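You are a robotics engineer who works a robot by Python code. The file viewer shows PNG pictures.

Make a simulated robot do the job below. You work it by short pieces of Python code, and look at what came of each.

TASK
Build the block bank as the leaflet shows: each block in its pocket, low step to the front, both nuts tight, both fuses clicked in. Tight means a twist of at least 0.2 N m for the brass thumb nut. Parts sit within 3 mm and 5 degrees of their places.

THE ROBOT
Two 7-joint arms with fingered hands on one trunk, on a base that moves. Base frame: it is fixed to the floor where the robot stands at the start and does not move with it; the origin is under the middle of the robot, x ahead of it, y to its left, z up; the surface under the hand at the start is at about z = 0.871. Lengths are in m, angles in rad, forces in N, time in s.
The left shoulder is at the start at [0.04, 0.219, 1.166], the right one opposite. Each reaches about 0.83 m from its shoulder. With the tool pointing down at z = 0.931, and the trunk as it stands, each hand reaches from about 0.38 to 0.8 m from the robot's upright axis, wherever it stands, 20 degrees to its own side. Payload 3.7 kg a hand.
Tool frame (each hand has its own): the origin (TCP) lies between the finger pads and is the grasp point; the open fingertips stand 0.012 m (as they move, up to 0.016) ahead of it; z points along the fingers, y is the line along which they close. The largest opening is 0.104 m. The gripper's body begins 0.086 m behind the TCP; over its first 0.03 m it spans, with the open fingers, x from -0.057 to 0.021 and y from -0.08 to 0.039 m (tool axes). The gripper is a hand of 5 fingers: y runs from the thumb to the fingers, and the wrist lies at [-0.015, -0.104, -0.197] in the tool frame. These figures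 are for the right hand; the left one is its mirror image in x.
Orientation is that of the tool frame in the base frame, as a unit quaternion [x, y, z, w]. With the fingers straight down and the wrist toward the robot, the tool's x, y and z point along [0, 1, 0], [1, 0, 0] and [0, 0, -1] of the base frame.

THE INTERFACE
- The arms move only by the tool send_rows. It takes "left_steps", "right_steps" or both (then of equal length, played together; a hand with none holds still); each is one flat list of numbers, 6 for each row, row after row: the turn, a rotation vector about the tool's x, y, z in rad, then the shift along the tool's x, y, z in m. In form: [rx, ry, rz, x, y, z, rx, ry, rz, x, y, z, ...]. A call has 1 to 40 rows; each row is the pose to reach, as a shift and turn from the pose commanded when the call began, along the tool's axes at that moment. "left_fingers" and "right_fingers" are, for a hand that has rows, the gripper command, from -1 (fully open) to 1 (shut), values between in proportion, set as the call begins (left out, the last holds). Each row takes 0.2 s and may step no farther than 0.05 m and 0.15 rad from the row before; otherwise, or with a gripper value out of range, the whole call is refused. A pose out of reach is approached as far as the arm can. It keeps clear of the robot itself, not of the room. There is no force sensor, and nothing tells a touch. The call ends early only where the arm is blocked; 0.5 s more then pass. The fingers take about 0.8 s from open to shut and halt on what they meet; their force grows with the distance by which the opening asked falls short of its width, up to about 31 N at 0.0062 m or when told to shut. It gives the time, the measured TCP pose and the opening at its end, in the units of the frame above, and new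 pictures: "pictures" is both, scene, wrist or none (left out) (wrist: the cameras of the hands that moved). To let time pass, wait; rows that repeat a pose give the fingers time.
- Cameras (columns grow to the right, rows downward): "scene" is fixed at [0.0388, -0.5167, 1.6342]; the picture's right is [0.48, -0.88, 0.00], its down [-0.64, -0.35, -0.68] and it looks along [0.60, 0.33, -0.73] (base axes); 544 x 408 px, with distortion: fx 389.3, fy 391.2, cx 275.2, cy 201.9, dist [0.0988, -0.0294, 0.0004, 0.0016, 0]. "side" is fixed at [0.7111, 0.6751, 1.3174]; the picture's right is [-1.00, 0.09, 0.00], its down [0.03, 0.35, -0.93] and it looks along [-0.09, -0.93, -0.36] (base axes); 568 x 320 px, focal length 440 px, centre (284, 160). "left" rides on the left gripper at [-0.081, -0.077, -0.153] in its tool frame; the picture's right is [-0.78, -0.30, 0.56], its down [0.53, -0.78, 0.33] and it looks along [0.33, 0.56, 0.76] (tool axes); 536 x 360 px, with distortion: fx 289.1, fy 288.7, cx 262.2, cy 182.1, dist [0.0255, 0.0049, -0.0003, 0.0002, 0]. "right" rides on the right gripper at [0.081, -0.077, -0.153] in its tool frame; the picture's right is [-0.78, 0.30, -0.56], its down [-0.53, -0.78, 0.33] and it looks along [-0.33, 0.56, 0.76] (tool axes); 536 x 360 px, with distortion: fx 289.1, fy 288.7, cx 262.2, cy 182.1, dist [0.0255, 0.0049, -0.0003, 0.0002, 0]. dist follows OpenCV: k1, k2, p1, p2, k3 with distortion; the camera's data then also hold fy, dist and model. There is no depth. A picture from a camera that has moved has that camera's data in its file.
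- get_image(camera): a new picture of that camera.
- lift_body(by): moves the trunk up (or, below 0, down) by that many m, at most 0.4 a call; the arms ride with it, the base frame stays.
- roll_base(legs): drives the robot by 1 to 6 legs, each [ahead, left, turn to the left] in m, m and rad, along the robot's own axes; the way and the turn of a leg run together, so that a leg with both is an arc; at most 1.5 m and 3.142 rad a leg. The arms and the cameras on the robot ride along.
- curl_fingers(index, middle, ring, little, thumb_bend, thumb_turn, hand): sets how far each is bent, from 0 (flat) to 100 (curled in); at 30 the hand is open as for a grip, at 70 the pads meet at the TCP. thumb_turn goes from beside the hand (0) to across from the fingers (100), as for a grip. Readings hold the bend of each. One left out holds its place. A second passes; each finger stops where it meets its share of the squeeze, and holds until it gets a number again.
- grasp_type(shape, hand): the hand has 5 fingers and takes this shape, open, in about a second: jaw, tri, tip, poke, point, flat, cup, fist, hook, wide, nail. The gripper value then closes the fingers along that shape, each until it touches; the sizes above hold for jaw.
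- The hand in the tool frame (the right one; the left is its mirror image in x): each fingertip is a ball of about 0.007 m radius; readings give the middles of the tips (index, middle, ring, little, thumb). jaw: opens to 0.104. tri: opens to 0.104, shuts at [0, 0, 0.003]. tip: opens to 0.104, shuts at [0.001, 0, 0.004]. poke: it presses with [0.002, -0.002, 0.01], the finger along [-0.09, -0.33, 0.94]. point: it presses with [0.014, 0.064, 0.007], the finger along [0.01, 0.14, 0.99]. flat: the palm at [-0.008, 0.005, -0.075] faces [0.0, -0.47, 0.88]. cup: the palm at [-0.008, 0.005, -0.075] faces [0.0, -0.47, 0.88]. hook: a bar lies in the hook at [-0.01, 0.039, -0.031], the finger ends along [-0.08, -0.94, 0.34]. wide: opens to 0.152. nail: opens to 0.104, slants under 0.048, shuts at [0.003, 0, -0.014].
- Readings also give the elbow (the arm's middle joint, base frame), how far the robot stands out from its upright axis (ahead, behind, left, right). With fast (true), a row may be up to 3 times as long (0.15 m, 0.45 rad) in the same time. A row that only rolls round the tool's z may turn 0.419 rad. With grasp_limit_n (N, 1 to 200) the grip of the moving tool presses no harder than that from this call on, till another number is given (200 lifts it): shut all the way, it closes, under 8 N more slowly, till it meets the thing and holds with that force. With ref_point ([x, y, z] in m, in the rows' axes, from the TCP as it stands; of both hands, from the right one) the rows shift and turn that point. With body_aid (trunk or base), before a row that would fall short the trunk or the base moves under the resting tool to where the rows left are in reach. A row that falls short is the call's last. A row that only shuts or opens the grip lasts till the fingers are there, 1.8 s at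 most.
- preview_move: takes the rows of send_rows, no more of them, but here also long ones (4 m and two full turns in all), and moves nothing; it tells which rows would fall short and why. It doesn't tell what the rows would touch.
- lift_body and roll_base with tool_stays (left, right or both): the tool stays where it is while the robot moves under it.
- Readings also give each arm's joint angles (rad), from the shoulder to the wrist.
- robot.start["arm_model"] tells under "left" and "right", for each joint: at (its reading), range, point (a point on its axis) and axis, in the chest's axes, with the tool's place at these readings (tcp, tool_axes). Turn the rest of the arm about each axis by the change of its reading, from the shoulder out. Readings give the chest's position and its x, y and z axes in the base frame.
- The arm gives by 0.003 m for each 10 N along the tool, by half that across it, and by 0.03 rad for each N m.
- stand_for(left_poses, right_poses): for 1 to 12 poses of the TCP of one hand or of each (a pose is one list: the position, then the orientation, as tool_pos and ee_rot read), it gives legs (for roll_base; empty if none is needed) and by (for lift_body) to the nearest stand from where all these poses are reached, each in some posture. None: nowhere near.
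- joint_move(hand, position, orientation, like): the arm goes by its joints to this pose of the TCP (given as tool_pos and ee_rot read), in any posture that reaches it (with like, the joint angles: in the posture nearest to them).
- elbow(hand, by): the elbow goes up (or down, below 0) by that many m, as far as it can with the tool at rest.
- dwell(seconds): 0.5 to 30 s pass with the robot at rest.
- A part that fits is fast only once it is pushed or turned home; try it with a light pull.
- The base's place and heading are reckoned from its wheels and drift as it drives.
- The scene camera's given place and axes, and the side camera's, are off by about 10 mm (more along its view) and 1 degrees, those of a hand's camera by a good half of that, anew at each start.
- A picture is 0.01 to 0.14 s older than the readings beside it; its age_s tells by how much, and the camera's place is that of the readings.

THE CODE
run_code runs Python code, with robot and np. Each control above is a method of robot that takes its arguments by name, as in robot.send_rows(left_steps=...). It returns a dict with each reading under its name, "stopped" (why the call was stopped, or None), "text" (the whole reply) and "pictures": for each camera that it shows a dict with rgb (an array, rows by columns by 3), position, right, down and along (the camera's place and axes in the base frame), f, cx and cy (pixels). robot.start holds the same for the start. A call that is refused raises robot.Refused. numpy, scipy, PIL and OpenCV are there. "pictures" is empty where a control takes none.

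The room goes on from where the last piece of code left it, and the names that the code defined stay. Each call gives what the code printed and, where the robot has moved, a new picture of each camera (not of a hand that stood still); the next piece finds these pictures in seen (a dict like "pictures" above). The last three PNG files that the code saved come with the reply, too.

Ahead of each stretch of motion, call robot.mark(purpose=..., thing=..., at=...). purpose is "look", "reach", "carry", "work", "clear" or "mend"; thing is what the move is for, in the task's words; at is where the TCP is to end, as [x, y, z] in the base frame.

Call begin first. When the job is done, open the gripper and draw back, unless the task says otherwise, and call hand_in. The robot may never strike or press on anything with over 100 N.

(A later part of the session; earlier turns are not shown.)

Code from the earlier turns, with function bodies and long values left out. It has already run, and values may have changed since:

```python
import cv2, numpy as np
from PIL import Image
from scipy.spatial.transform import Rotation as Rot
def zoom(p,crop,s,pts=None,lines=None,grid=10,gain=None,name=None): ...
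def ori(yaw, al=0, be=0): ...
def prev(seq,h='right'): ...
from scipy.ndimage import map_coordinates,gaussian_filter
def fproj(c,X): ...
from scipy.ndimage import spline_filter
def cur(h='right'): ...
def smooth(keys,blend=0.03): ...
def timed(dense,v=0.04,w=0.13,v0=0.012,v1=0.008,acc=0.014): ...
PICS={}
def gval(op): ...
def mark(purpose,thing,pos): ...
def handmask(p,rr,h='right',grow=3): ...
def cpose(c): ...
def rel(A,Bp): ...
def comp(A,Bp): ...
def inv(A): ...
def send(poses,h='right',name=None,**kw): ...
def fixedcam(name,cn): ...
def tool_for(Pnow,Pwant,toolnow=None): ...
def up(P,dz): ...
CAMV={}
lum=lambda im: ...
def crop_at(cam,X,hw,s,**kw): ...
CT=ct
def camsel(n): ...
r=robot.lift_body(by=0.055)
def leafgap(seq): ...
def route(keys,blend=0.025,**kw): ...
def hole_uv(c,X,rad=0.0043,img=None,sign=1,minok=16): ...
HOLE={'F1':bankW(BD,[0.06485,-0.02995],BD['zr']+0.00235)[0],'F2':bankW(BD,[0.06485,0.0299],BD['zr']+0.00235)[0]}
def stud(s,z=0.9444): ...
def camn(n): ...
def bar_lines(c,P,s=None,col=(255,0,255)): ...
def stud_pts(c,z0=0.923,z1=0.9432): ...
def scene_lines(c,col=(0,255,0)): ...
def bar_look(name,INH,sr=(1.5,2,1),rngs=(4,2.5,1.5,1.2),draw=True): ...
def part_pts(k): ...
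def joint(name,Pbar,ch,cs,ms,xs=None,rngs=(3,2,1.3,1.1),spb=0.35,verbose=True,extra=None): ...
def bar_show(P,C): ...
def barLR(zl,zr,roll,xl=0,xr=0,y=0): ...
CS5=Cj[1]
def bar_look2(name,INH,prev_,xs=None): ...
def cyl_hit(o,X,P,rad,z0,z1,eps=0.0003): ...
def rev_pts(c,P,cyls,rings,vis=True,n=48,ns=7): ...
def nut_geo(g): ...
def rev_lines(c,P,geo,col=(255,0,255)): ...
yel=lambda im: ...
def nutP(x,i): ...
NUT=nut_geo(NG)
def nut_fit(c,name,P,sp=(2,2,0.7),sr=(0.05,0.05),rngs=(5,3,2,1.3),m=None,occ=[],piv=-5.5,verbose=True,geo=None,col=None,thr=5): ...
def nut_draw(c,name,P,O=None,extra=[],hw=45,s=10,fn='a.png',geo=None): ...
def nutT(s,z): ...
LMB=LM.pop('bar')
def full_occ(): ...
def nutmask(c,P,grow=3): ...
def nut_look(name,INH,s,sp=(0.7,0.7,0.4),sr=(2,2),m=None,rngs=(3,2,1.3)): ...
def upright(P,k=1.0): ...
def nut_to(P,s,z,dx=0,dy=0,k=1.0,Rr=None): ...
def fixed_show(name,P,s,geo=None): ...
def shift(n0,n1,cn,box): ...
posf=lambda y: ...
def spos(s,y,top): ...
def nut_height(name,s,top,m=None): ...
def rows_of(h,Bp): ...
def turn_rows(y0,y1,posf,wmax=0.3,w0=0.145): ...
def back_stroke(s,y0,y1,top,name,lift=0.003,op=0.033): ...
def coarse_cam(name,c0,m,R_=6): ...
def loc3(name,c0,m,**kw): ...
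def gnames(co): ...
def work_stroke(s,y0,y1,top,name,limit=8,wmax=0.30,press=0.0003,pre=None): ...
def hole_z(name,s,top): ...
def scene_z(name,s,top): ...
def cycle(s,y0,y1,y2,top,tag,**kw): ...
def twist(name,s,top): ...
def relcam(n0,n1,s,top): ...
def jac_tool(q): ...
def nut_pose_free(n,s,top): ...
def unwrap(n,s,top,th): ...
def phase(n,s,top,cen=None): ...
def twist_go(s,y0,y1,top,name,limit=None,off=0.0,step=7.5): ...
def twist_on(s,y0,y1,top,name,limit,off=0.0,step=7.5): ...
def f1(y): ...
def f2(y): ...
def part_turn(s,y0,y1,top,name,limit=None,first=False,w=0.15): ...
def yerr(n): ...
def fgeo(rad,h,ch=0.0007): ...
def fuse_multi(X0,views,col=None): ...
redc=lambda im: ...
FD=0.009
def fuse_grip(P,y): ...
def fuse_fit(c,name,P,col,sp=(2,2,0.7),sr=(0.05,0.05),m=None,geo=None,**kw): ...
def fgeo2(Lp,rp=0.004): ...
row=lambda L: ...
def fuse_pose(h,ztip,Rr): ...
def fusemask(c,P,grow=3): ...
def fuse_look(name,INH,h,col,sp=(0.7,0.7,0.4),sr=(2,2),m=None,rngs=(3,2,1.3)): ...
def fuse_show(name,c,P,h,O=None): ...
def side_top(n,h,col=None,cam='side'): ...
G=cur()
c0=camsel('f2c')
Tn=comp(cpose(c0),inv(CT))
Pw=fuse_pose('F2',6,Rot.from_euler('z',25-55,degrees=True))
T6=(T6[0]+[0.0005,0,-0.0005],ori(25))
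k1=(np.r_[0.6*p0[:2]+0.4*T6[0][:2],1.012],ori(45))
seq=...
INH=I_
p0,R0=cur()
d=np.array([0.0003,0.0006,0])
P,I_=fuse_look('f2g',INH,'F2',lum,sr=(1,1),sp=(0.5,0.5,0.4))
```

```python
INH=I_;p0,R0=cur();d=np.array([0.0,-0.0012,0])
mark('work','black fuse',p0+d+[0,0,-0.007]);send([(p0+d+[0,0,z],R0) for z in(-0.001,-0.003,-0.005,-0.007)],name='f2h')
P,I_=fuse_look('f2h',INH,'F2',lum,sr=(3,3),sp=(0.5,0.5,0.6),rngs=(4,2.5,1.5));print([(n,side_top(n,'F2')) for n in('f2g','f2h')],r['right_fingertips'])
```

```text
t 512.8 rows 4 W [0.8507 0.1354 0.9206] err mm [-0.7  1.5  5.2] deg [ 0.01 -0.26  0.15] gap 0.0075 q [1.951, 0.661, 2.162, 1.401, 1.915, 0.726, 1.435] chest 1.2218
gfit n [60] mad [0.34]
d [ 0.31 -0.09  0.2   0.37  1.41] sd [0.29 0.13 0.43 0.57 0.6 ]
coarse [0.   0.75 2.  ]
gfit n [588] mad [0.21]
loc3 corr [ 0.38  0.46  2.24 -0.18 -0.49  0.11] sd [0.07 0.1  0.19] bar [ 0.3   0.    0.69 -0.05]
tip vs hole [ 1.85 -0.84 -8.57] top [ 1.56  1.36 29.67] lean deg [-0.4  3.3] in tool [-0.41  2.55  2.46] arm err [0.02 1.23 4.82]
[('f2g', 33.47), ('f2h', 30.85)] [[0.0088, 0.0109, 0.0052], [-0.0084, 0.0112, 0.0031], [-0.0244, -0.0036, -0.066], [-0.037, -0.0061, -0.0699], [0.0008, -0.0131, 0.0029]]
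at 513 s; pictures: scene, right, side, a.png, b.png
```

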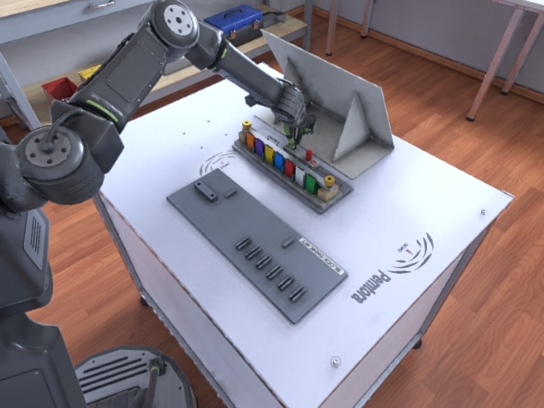

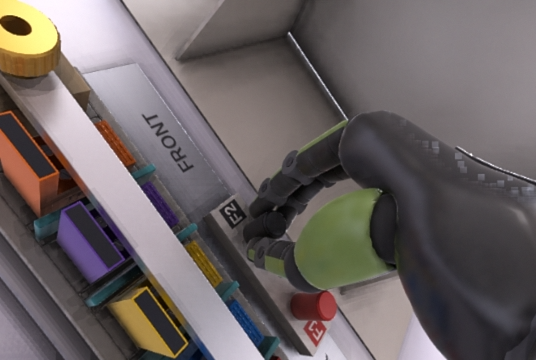

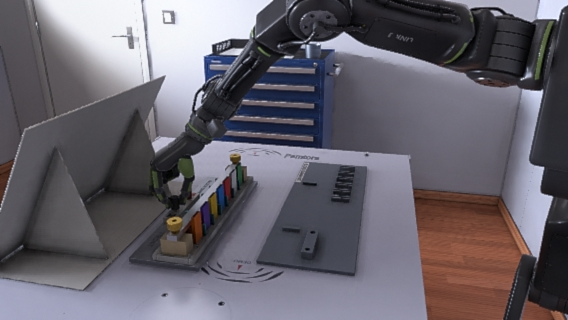

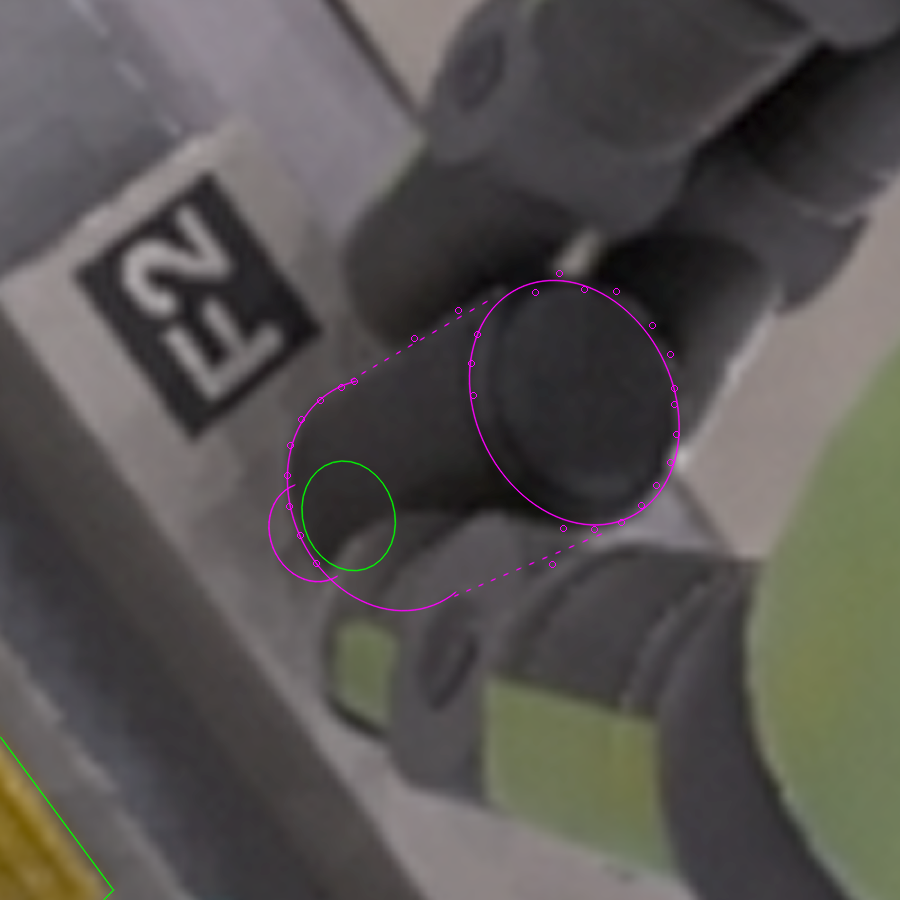

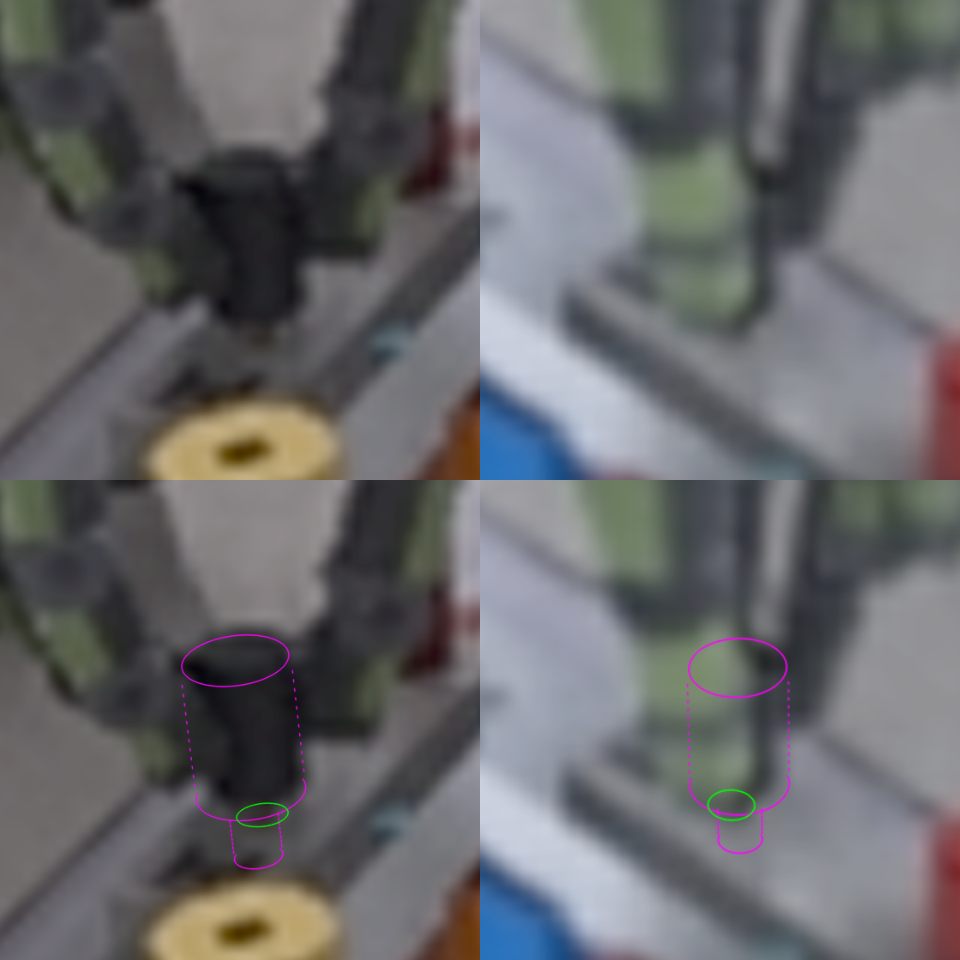

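```python
INH=I_;p0,R0=cur();d=np.array([-0.0004,-0.001,0])
mark('work','black fuse',p0+d+[0,0,-0.0072]);send([(p0+d+[0,0,z],R0) for z in(0,-0.0018,-0.0036,-0.0054,-0.0072)],fing=1,limit=16,name='f2i')
P,I_=fuse_look('f2i',INH,'F2',lum,sr=(3,3),sp=(0.5,0.5,0.6),rngs=(4,2.5,1.5));print([(n,side_top(n,'F2')) for n in('f2h','f2i')],r['right_fingertips'])
```

```text
t 514.2 rows 5 W [0.8502 0.134  0.9157] err mm [-0.7  1.1  7.5] deg [ 0.07 -0.41  0.07] gap 0.0066 q [1.937, 0.67, 2.176, 1.396, 1.932, 0.726, 1.417] chest 1.2215
gfit n [62] mad [0.14]
d [0.53 0.4  0.82 0.76 1.44] sd [0.29 0.12 0.41 0.5  0.47]
coarse [0.   0.75 0.  ]
gfit n [586] mad [0.21]
loc3 corr [ 0.06  0.47  2.74 -0.24 -0.46  0.03] sd [0.07 0.1  0.18] bar [ 0.35  0.    0.64 -0.06]
tip vs hole [  1.35  -1.22 -13.33] top [ 1.6   0.09 24.95] lean deg [0.4 2. ] in tool [-0.58  3.2   1.65] arm err [-0.31  1.05  6.47]
[('f2h', 30.85), ('f2i', 26.19)] [[0.0102, 0.0107, 0.0042], [-0.01, 0.0114, 0.0037], [-0.0244, -0.0036, -0.066], [-0.037, -0.0061, -0.0699], [-0.001, -0.0119, 0.003]]
at 514 s; pictures: scene, right, side, a.png, b.png
```

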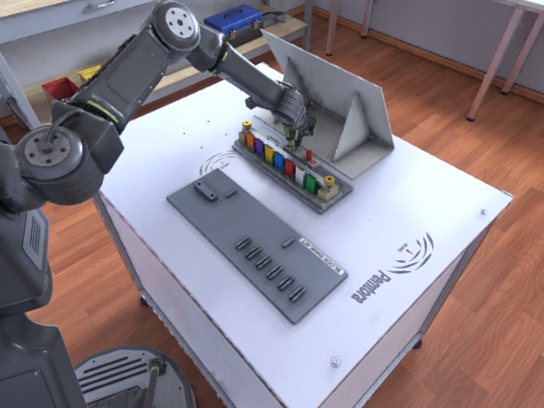

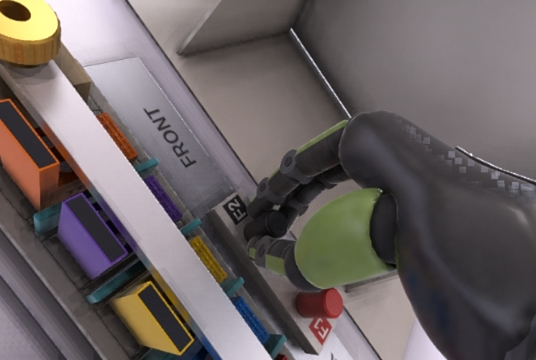

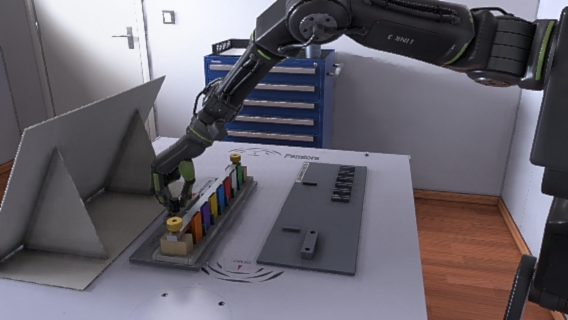

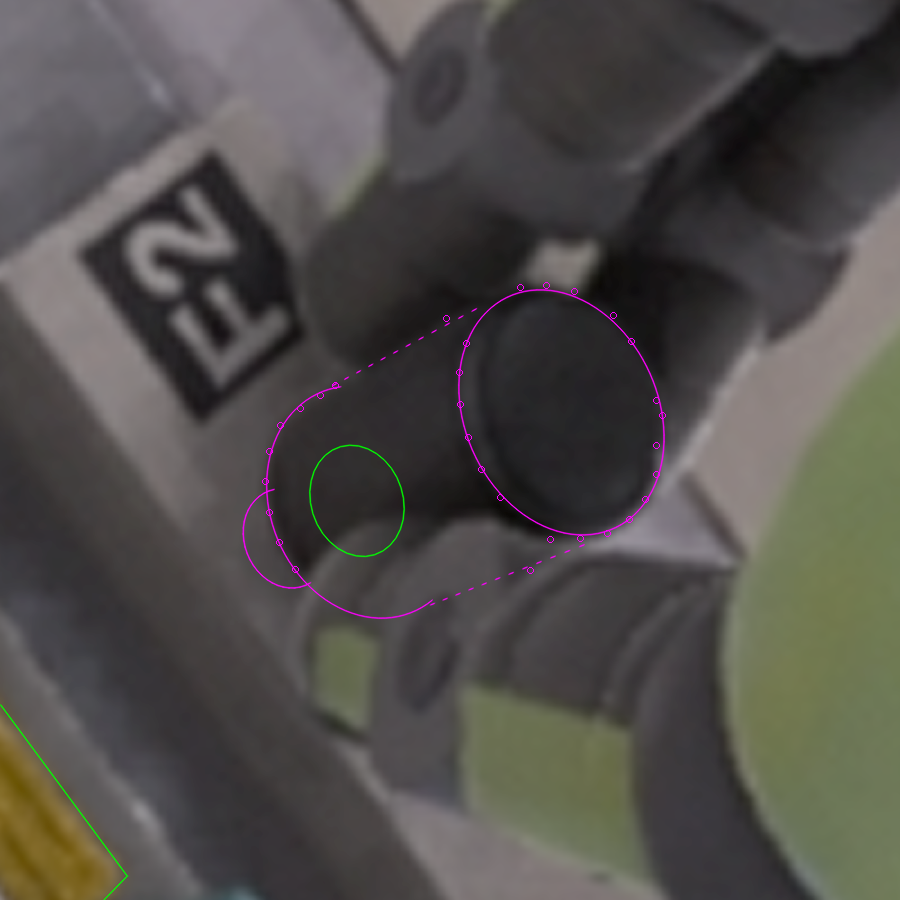

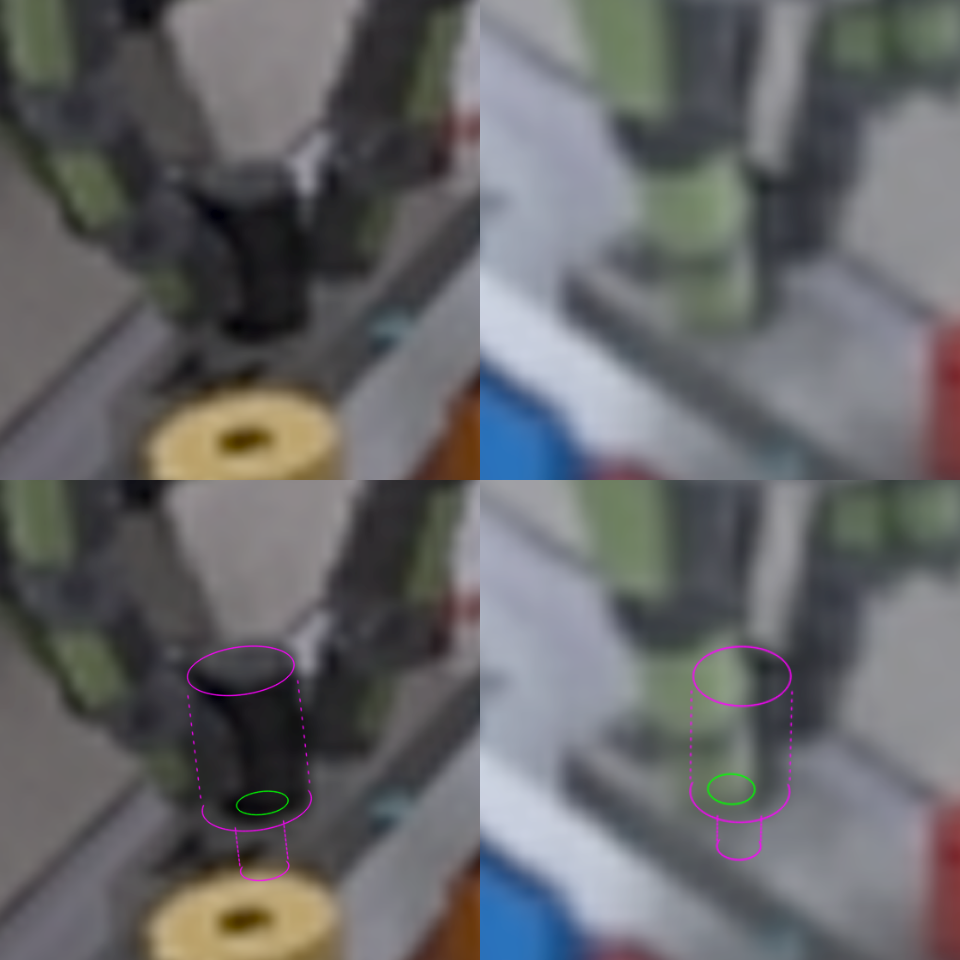

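```python
INH=I_;p0,R0=cur()
mark('work','black fuse',p0+[0,0,0.0074]);send([(p0+[0,0,z],R0) for z in(0.003,0.0056,0.0074)],name='f2k')
P,I_=fuse_look('f2k',INH,'F2',lum,sr=(3,3),sp=(0.5,0.5,0.6),rngs=(4,2.5,1.5));print([(n,side_top(n,'F2')) for n in('f2i','f2k')],r['right_fingertips'])
```

```text
t 514.9 rows 3 W [0.8512 0.1337 0.9163] err mm [0.2 0.8 0.7] deg [ 0.    0.   -0.09] gap 0.0063 q [1.946, 0.667, 2.169, 1.403, 1.922, 0.728, 1.426] chest 1.2209
gfit n [63] mad [0.26]
d [-0.42  0.16 -0.24  0.35 -0.28] sd [0.3  0.12 0.42 0.52 0.55]
coarse [-0.75  0.75 -2.  ]
gfit n [595] mad [0.22]
loc3 corr [-0.45  0.42 -0.56 -0.2  -0.37  0.12] sd [0.07 0.1  0.18] bar [ 0.29  0.    0.61 -0.08]
tip vs hole [  1.11  -1.02 -12.91] top [ 1.27  0.16 25.38] lean deg [0.2 1.8] in tool [-0.15  3.09  1.9 ] arm err [-0.33  0.81 -0.23]
[('f2i', 26.19), ('f2k', 26.07)] [[0.0102, 0.0107, 0.0042], [-0.01, 0.0114, 0.0037], [-0.0244, -0.0036, -0.066], [-0.037, -0.0061, -0.0699], [-0.001, -0.0119, 0.003]]
at 515 s; pictures: scene, side, a.png, b.png
```

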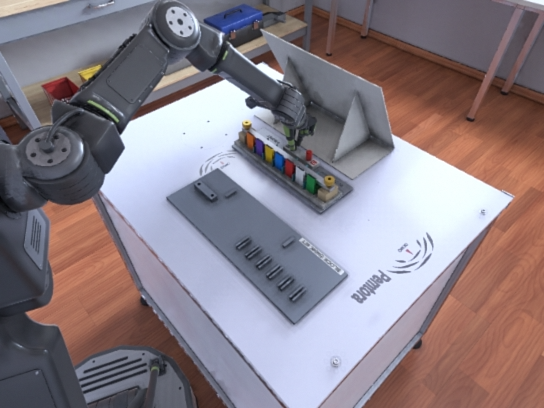

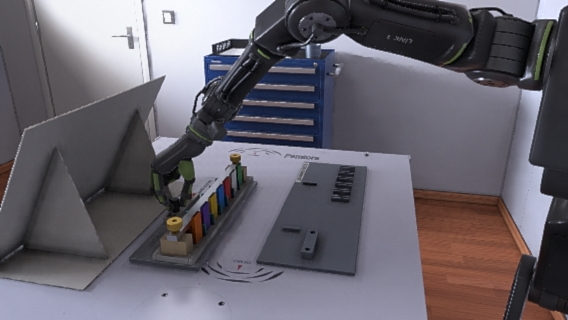

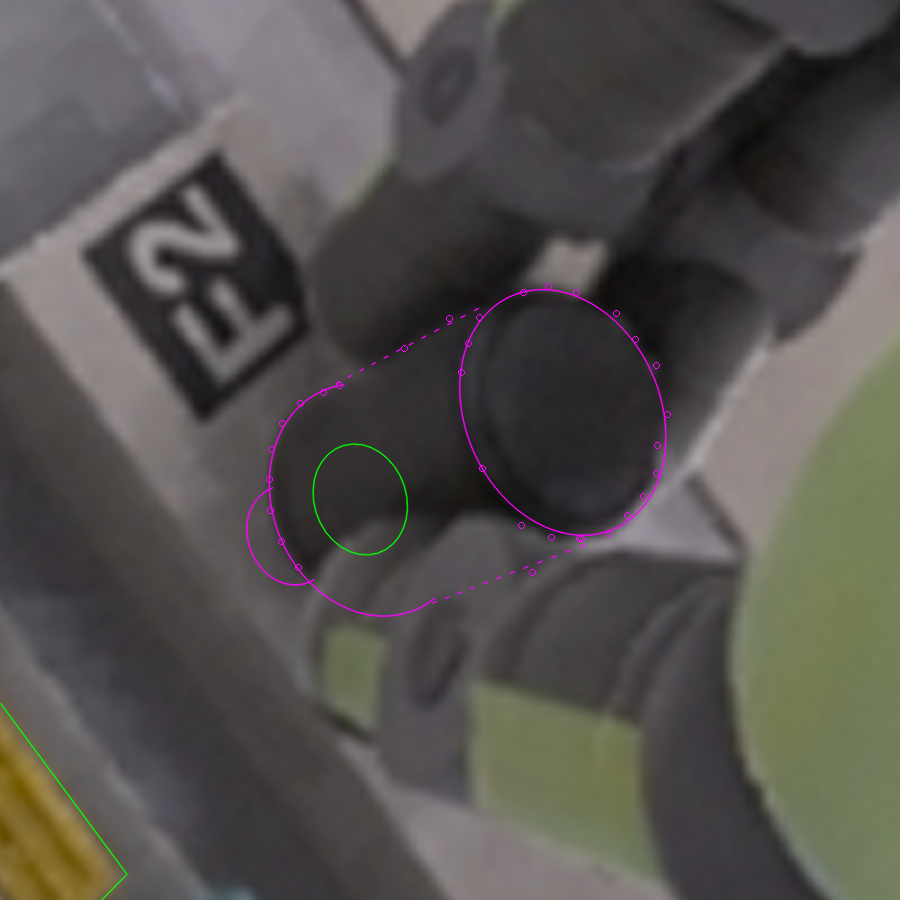

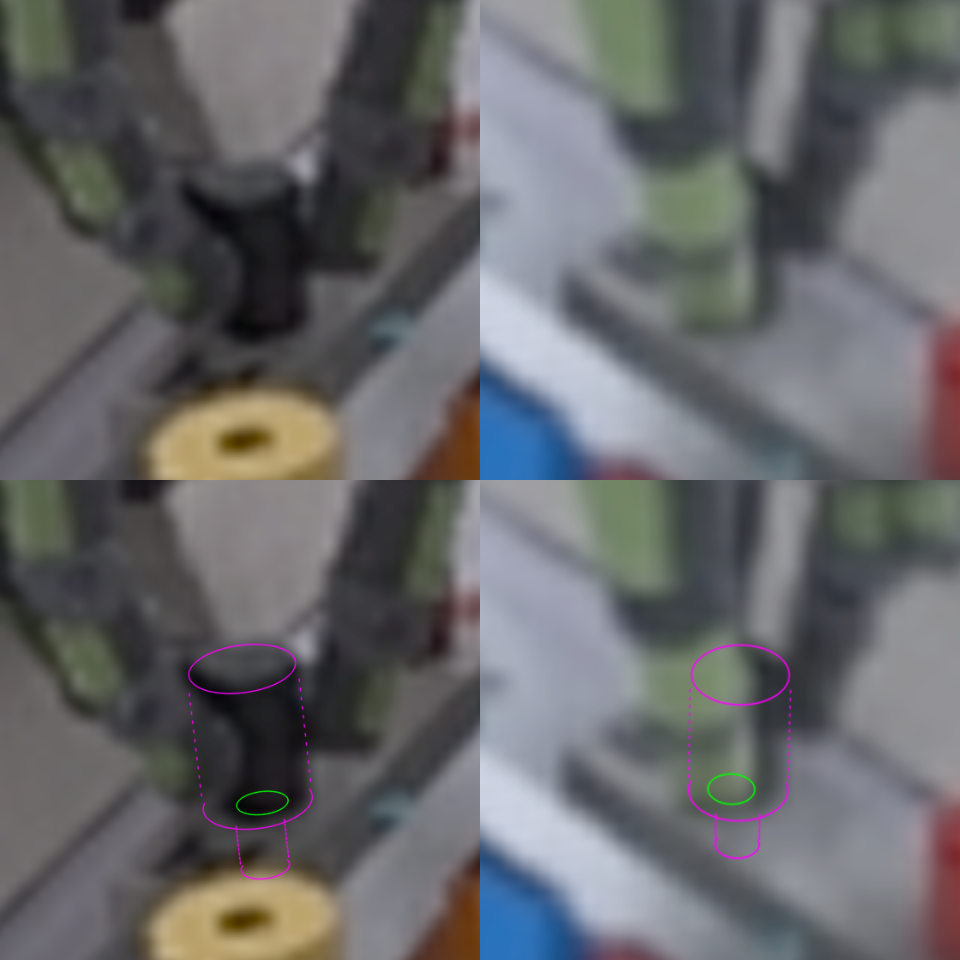

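```python
def unwrap2(c,X0_,th):
    g=spline_filter(c['rgb'].astype(float).mean(2));t=np.radians(th);out=[]
    for z in np.arange(-0.0005,-0.013,-0.00025):
        q=fproj(c,X0_+np.c_[0.0129*np.cos(t),0.0129*np.sin(t),0*t+z]);out.append(map_coordinates(g,[q[:,1],q[:,0]],order=3,prefilter=False))
    return np.array(out)
top=0.9444+0.009
for n in('f2e','f2f','f2g','f2h'):
    c=camn(n);h=hole_uv(c,stud(1,top)[0],0.0041,minok=10);print(n,None if h is None else (h[0]-fproj(c,stud(1,top)[0][None])[0],h[1]))
th=np.arange(120,300,0.25);ims=[]
for n in('L10a','L10b','L10c','L10r','f2e','f2f','f2g'):
    c=camn(n)
    try: c,X=nut_pose_free(n,1,top)
    except Exception as e: X=stud(1,top)[0]
    u=unwrap2(c,X,th);u=u-gaussian_filter(u,(1.5,25));ims+=[np.clip(128+u*12,0,255),np.full((3,len(th)),255)]
im=np.repeat(np.repeat(np.vstack(ims),2,0),2,1).astype(np.uint8);im[:,::120]=255;Image.fromarray(im).save('a.png')
Image.fromarray(np.hstack([crop_at(camn(n),stud(1,top-0.008)[0],38,8,grid=0,gain=0.7) for n in('L10b','L10c')])).save('b.png')
Image.fromarray(np.array(zoom(camn('f2e'),(0,20,130,150),7,grid=0,gain=0.8))).save('c.png')
```

```text
f2e (array([-0.0479, -0.1084]), np.float64(0.004233677863544898))
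f2f (array([-0.6467, -0.824 ]), np.float64(0.0042699371857415035))
f2g (array([-1.015 , -0.7044]), np.float64(0.004267209634020172))
f2h (array([-0.9462, -0.9308]), np.float64(0.004290412678751809))
at 515 s; pictures: a.png, b.png, c.png
```

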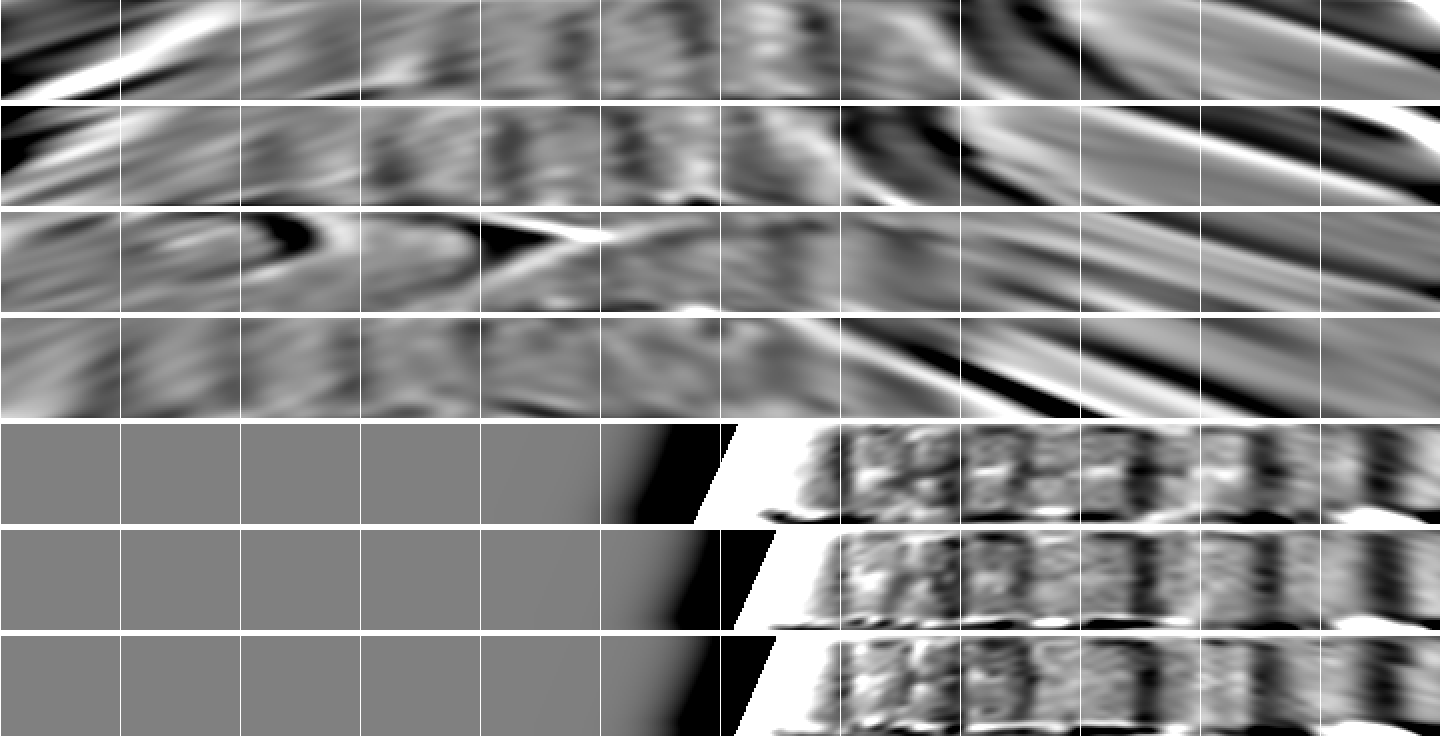

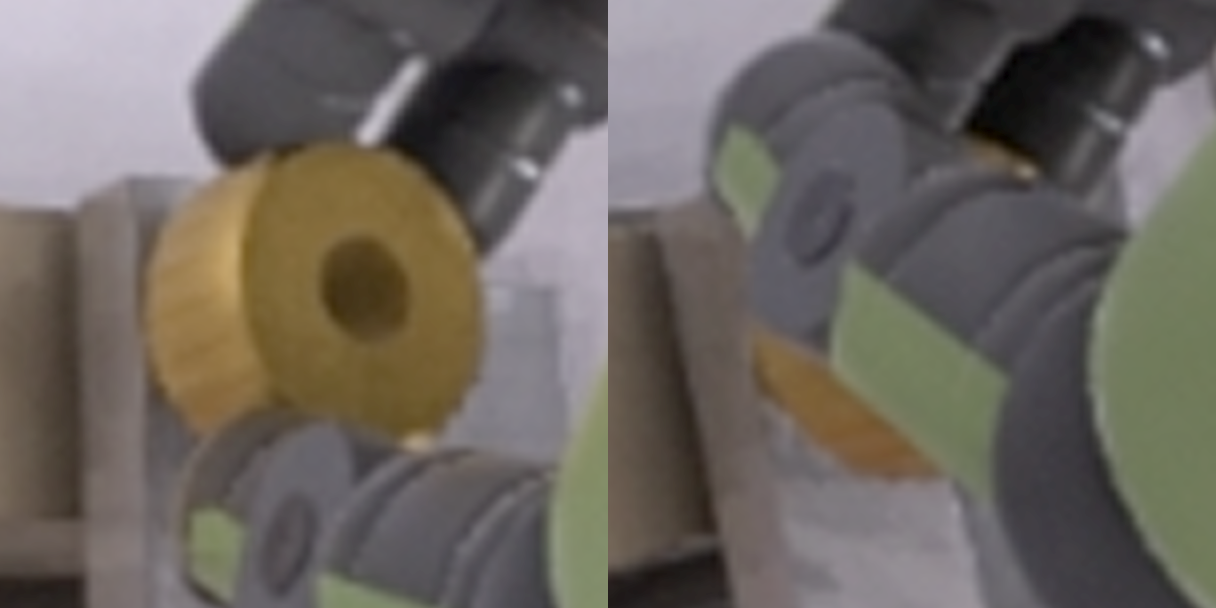

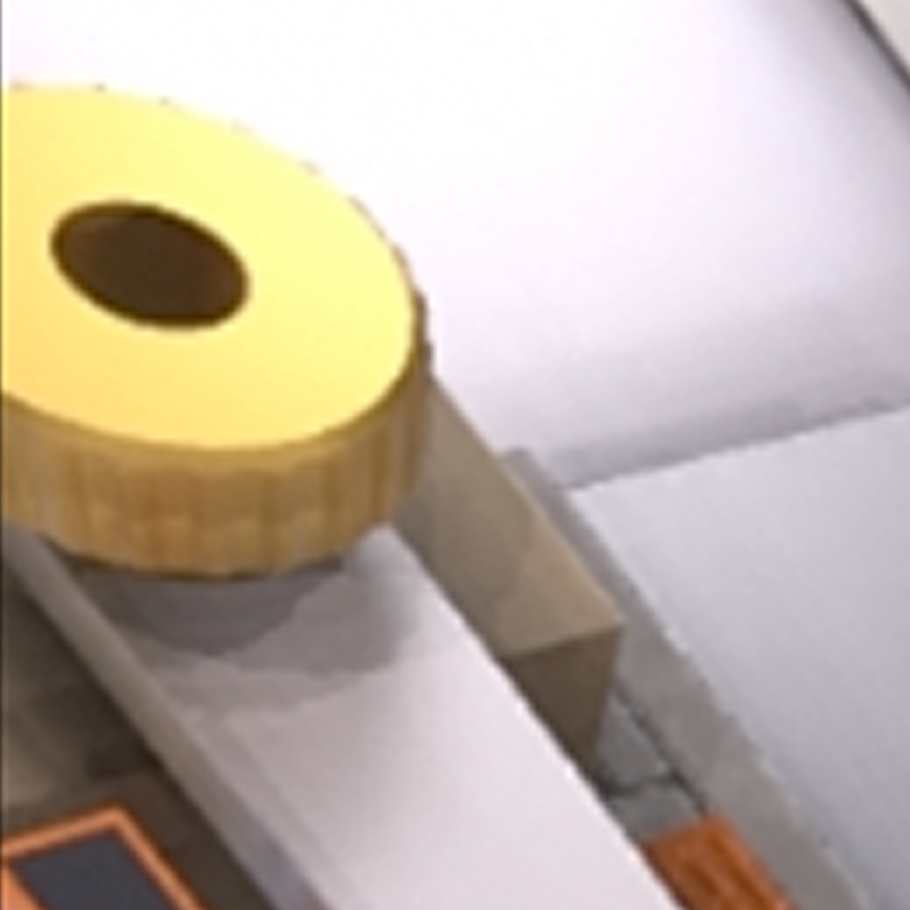

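```python
p0,R0=cur();E=(np.array([0.66,0.125,1.06]),ori(40))
mark('clear','black fuse',E[0]);send([(p0+[0,0,-0.0008],R0)],fing=gval(0.032),limit=10,name='f2r');print(side_top('f2r','F2'))
seq=route([(np.r_[p0[:2],1.02],R0),E],blend=0.04)
send(seq[:3],name='z0');send(seq[3:],fing=-1,limit=200,name='z1')
print(side_top('z1','F1',redc),side_top('z1','F2'))
Image.fromarray(np.array(zoom(fixedcam('z1','scene'),(215,105,365,225),8,grid=0,gain=0.85))).save('a.png')
Image.fromarray(np.array(zoom(fixedcam('z1','side'),(120,140,270,280),7,grid=0,gain=0.75))).save('b.png')
Image.fromarray(PICS['z1']['right']['rgb']).resize((1340,900),Image.LANCZOS).save('c.png')
```

```text
t 516.4 rows 1 W [0.8506 0.1331 0.9163] err mm [-0.3  0.2  1.5] deg [-0.15 -0.06 -0.09] gap 0.0323 q [1.948, 0.663, 2.166, 1.407, 1.922, 0.728, 1.424] chest 1.221
20.15
rows 10 leaflet gap 0.054 every row is in reach
t 517.7 rows 3 W [0.8503 0.1315 0.9994] err mm [ 1.7 -1.2  1.9] deg [-0.15 -0.06 -0.27] gap 0.0322 q [2.108, 0.56, 1.972, 1.471, 1.752, 0.808, 1.588] chest 1.221
t 519.6 rows 7 W [0.6603 0.1255 1.0601] err mm [0.3 0.5 0.1] deg [-0.11  0.03 -0.11] gap 0.0959 q [2.419, 0.225, 1.766, 2.204, 1.742, 1.054, 1.018] chest 1.2196
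26.82 19.99
at 520 s; pictures: scene, right, side, a.png, b.png, c.png
```

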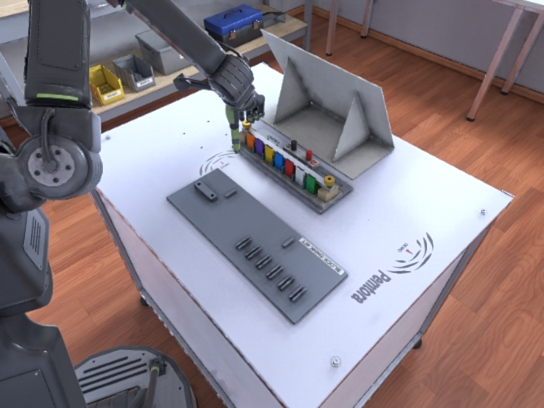

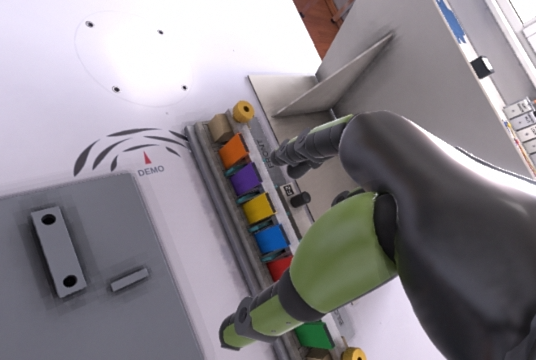

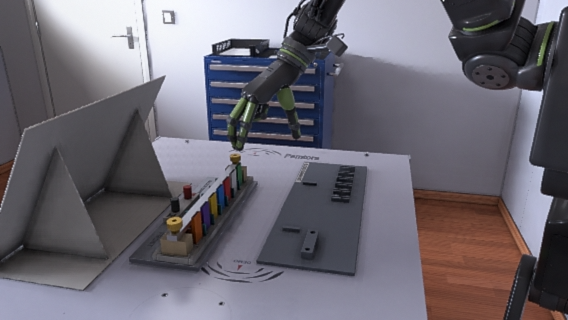

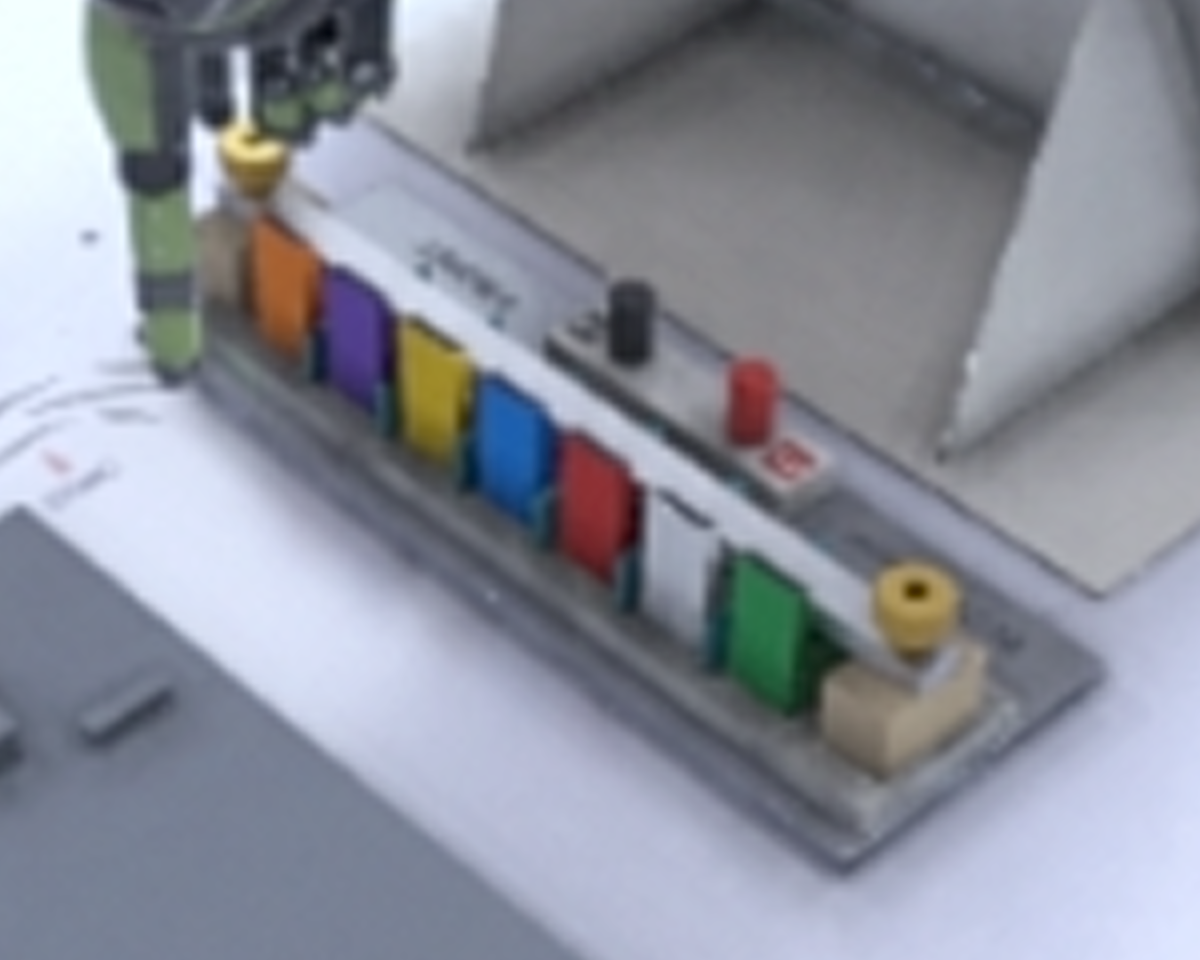

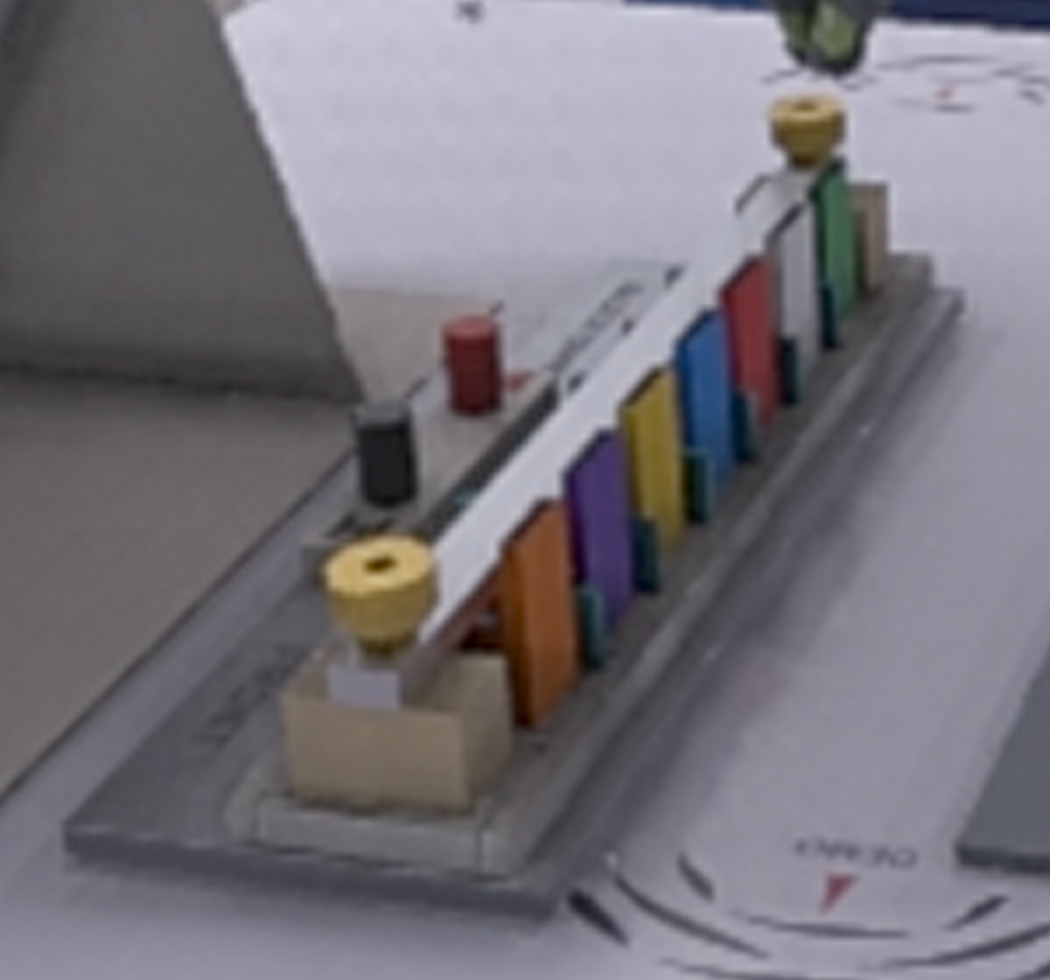

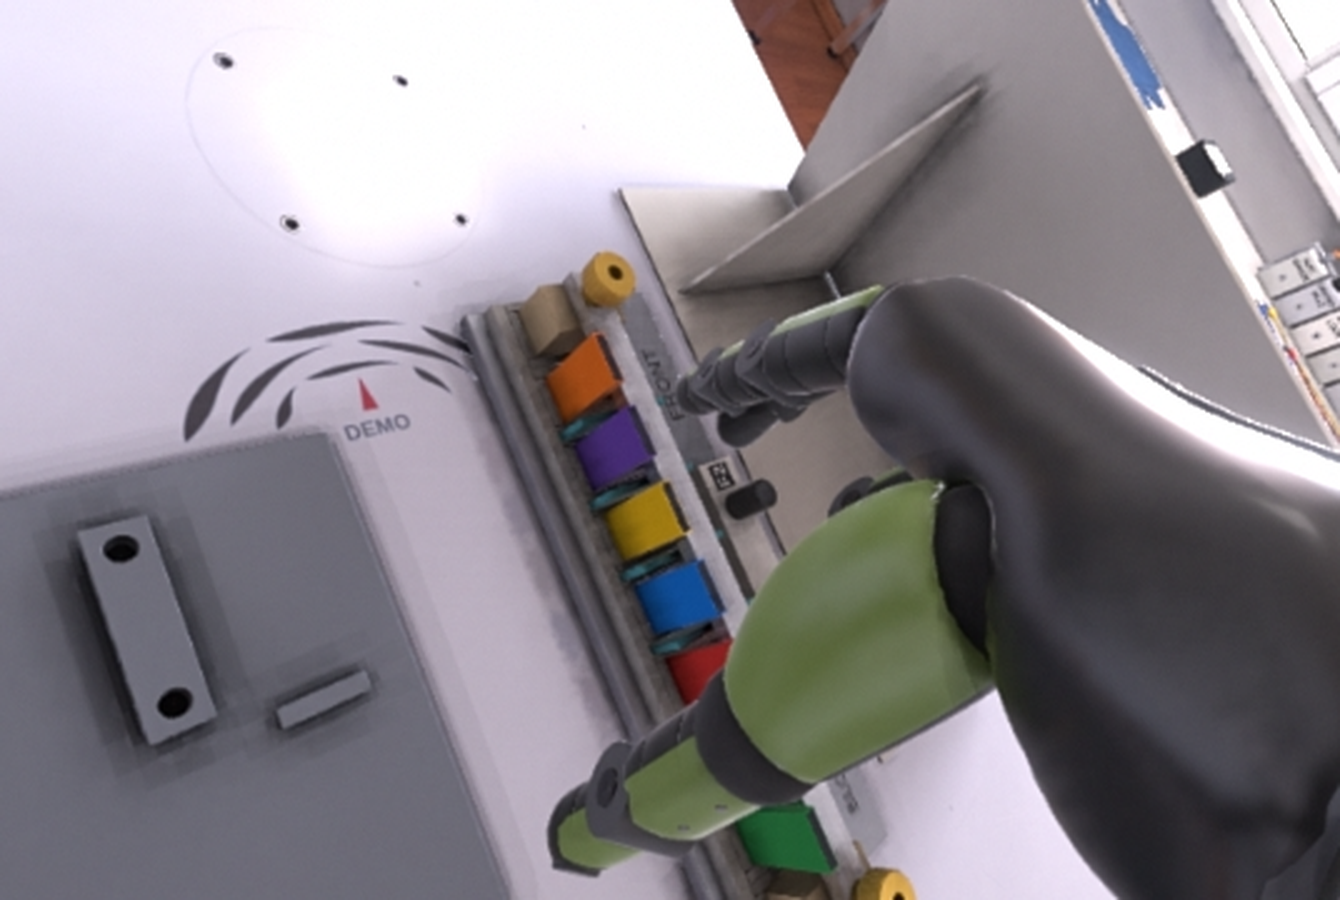

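```python
import os
print([f for f in os.listdir('.') if f.endswith('.png')])
c0=camsel('z1');CAMV['z1']=loc3('z1',c0,handmask(PICS['z1']['right'],PICS['z1']['r'],grow=6))[0]
for h,col,vs in(('F1',redc,['f2e','f2g','f2k',('z1','side'),('z1','scene')]),('F2',None,['z1',('z1','side'),('z1','scene'),'z0'])):
    if 'z0' in vs: CAMV['z0']=loc3('z0',camsel('z0'),handmask(PICS['z0']['right'],PICS['z0']['r'],grow=3))[0]
    Pq,g,ims=fuse_multi(HOLE[h]+[0,0,0.026],vs,col);print(h,'top vs hole',np.round((Pq[0]-HOLE[h])*1000,2));globals()['im'+h]=ims
Image.fromarray(np.vstack([np.hstack(imF1[1:]),np.hstack(imF2)])).save('a.png')
for s in(-1,1):print('nut',s,scene_z('z1',s,0.954))
def has_rgb(v): return isinstance(v,dict) and ('rgb' in v or any(isinstance(x,dict) and 'rgb' in x for x in v.values()))
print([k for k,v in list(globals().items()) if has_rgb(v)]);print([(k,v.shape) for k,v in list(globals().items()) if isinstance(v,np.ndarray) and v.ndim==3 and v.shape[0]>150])
```

```text
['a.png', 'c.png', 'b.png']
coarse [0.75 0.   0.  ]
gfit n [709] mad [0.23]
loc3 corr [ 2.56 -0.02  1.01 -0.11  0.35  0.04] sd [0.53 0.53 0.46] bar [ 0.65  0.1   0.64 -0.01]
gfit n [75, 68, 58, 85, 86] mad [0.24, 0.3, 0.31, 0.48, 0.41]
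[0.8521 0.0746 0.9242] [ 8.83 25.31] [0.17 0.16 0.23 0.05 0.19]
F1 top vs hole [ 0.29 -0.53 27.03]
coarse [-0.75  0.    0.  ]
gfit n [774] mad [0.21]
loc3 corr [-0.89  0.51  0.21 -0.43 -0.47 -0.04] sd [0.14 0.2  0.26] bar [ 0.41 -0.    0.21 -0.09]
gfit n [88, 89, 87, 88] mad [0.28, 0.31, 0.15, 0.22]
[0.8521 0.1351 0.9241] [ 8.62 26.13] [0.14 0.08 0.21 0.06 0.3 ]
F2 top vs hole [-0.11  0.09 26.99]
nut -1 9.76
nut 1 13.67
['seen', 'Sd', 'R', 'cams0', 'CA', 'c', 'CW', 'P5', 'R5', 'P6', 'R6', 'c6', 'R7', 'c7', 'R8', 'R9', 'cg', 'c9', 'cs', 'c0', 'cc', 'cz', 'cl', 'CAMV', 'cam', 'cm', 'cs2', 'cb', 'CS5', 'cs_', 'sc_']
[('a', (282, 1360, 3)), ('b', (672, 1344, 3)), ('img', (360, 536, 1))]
at 520 s; pictures: a.png
```

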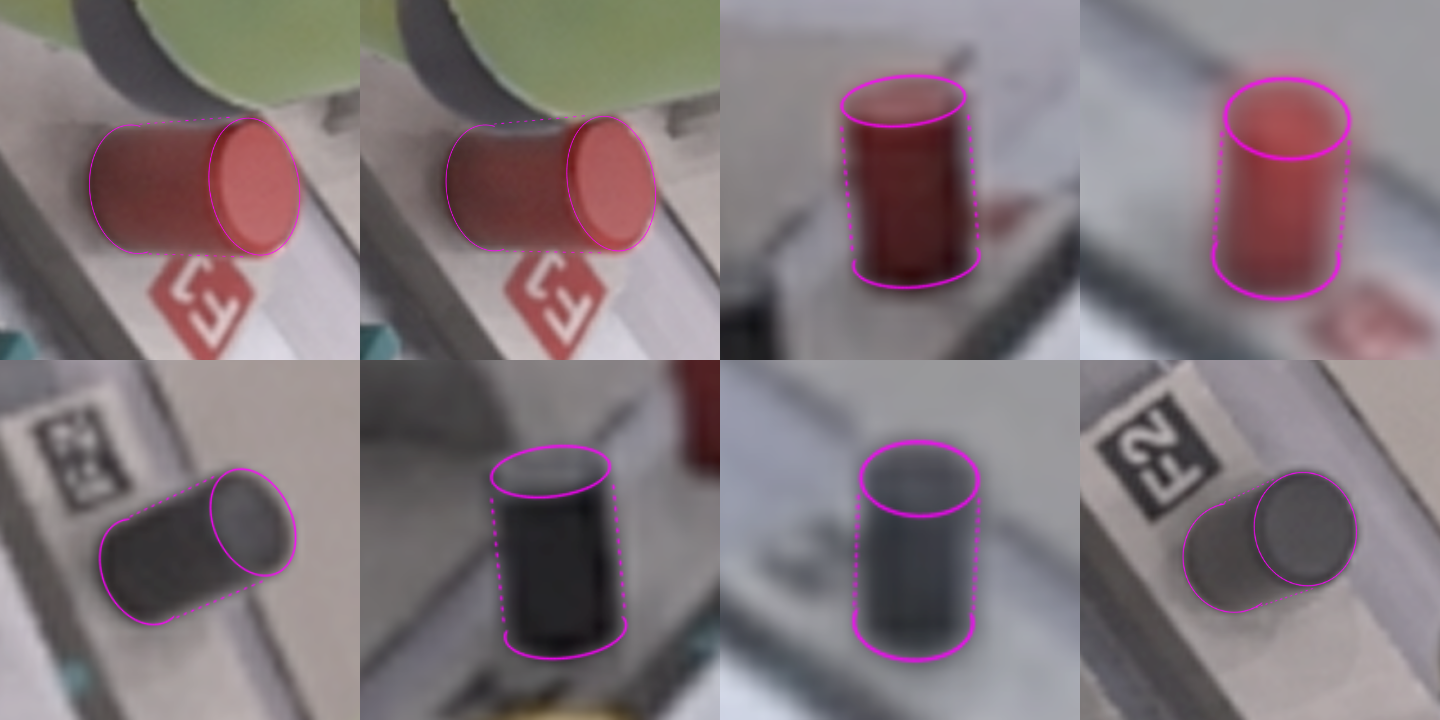

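```python
cs_=dict(CS5,rgb=PICS['z1']['side']['rgb']);ims=[]
for s in(1,-1):
    for c in(cs_,camn('z0') if s==1 else fixedcam('z1','scene')):
        P=(stud(s,0.9537)[0],Rot.identity());hw=int(0.026*c['f']/np.linalg.norm(c['position']-P[0]))
        ims.append(cv2.resize(crop_at(c,P[0]-[0,0,0.012],hw,10,grid=0,gain=0.75,lines=rev_lines(c,P,NUT)+bar_lines(c,LMB,col=(255,255,0))),(350,350)))
Image.fromarray(np.hstack(ims)).save('a.png');print(hole_z('z1',1,0.9535),hole_z('z0',1,0.9535))
L=[]
for k in['P5','R5','P6','R6','R7','R8','R9','cl','cz']:
    v=globals()[k]
    for kk,x in([(k,v)] if 'rgb' in v else v.items()):
        if isinstance(x,dict) and 'rgb' in x and x['rgb'].shape[:2]==(360,536):L.append((k,kk,x['rgb']))
print([(a_,b_) for a_,b_,_ in L])
tiles=[cv2.resize(x,(402,270)) for _,_,x in L][:12];tiles+=[tiles[0]*0]*((-len(tiles))%3)
Image.fromarray(np.vstack([np.hstack(tiles[i:i+3]) for i in range(0,len(tiles),3)])).save('b.png')
```

```text
(np.float64(9.22), 0.08) (np.float64(8.84), 0.11)
[('P5', 'right'), ('P5', 'left'), ('R5', 'R5'), ('P6', 'right'), ('P6', 'left'), ('R6', 'R6'), ('R7', 'R7'), ('R8', 'R8'), ('R9', 'R9'), ('cl', 'cl')]
at 520 s; pictures: a.png, b.png
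```

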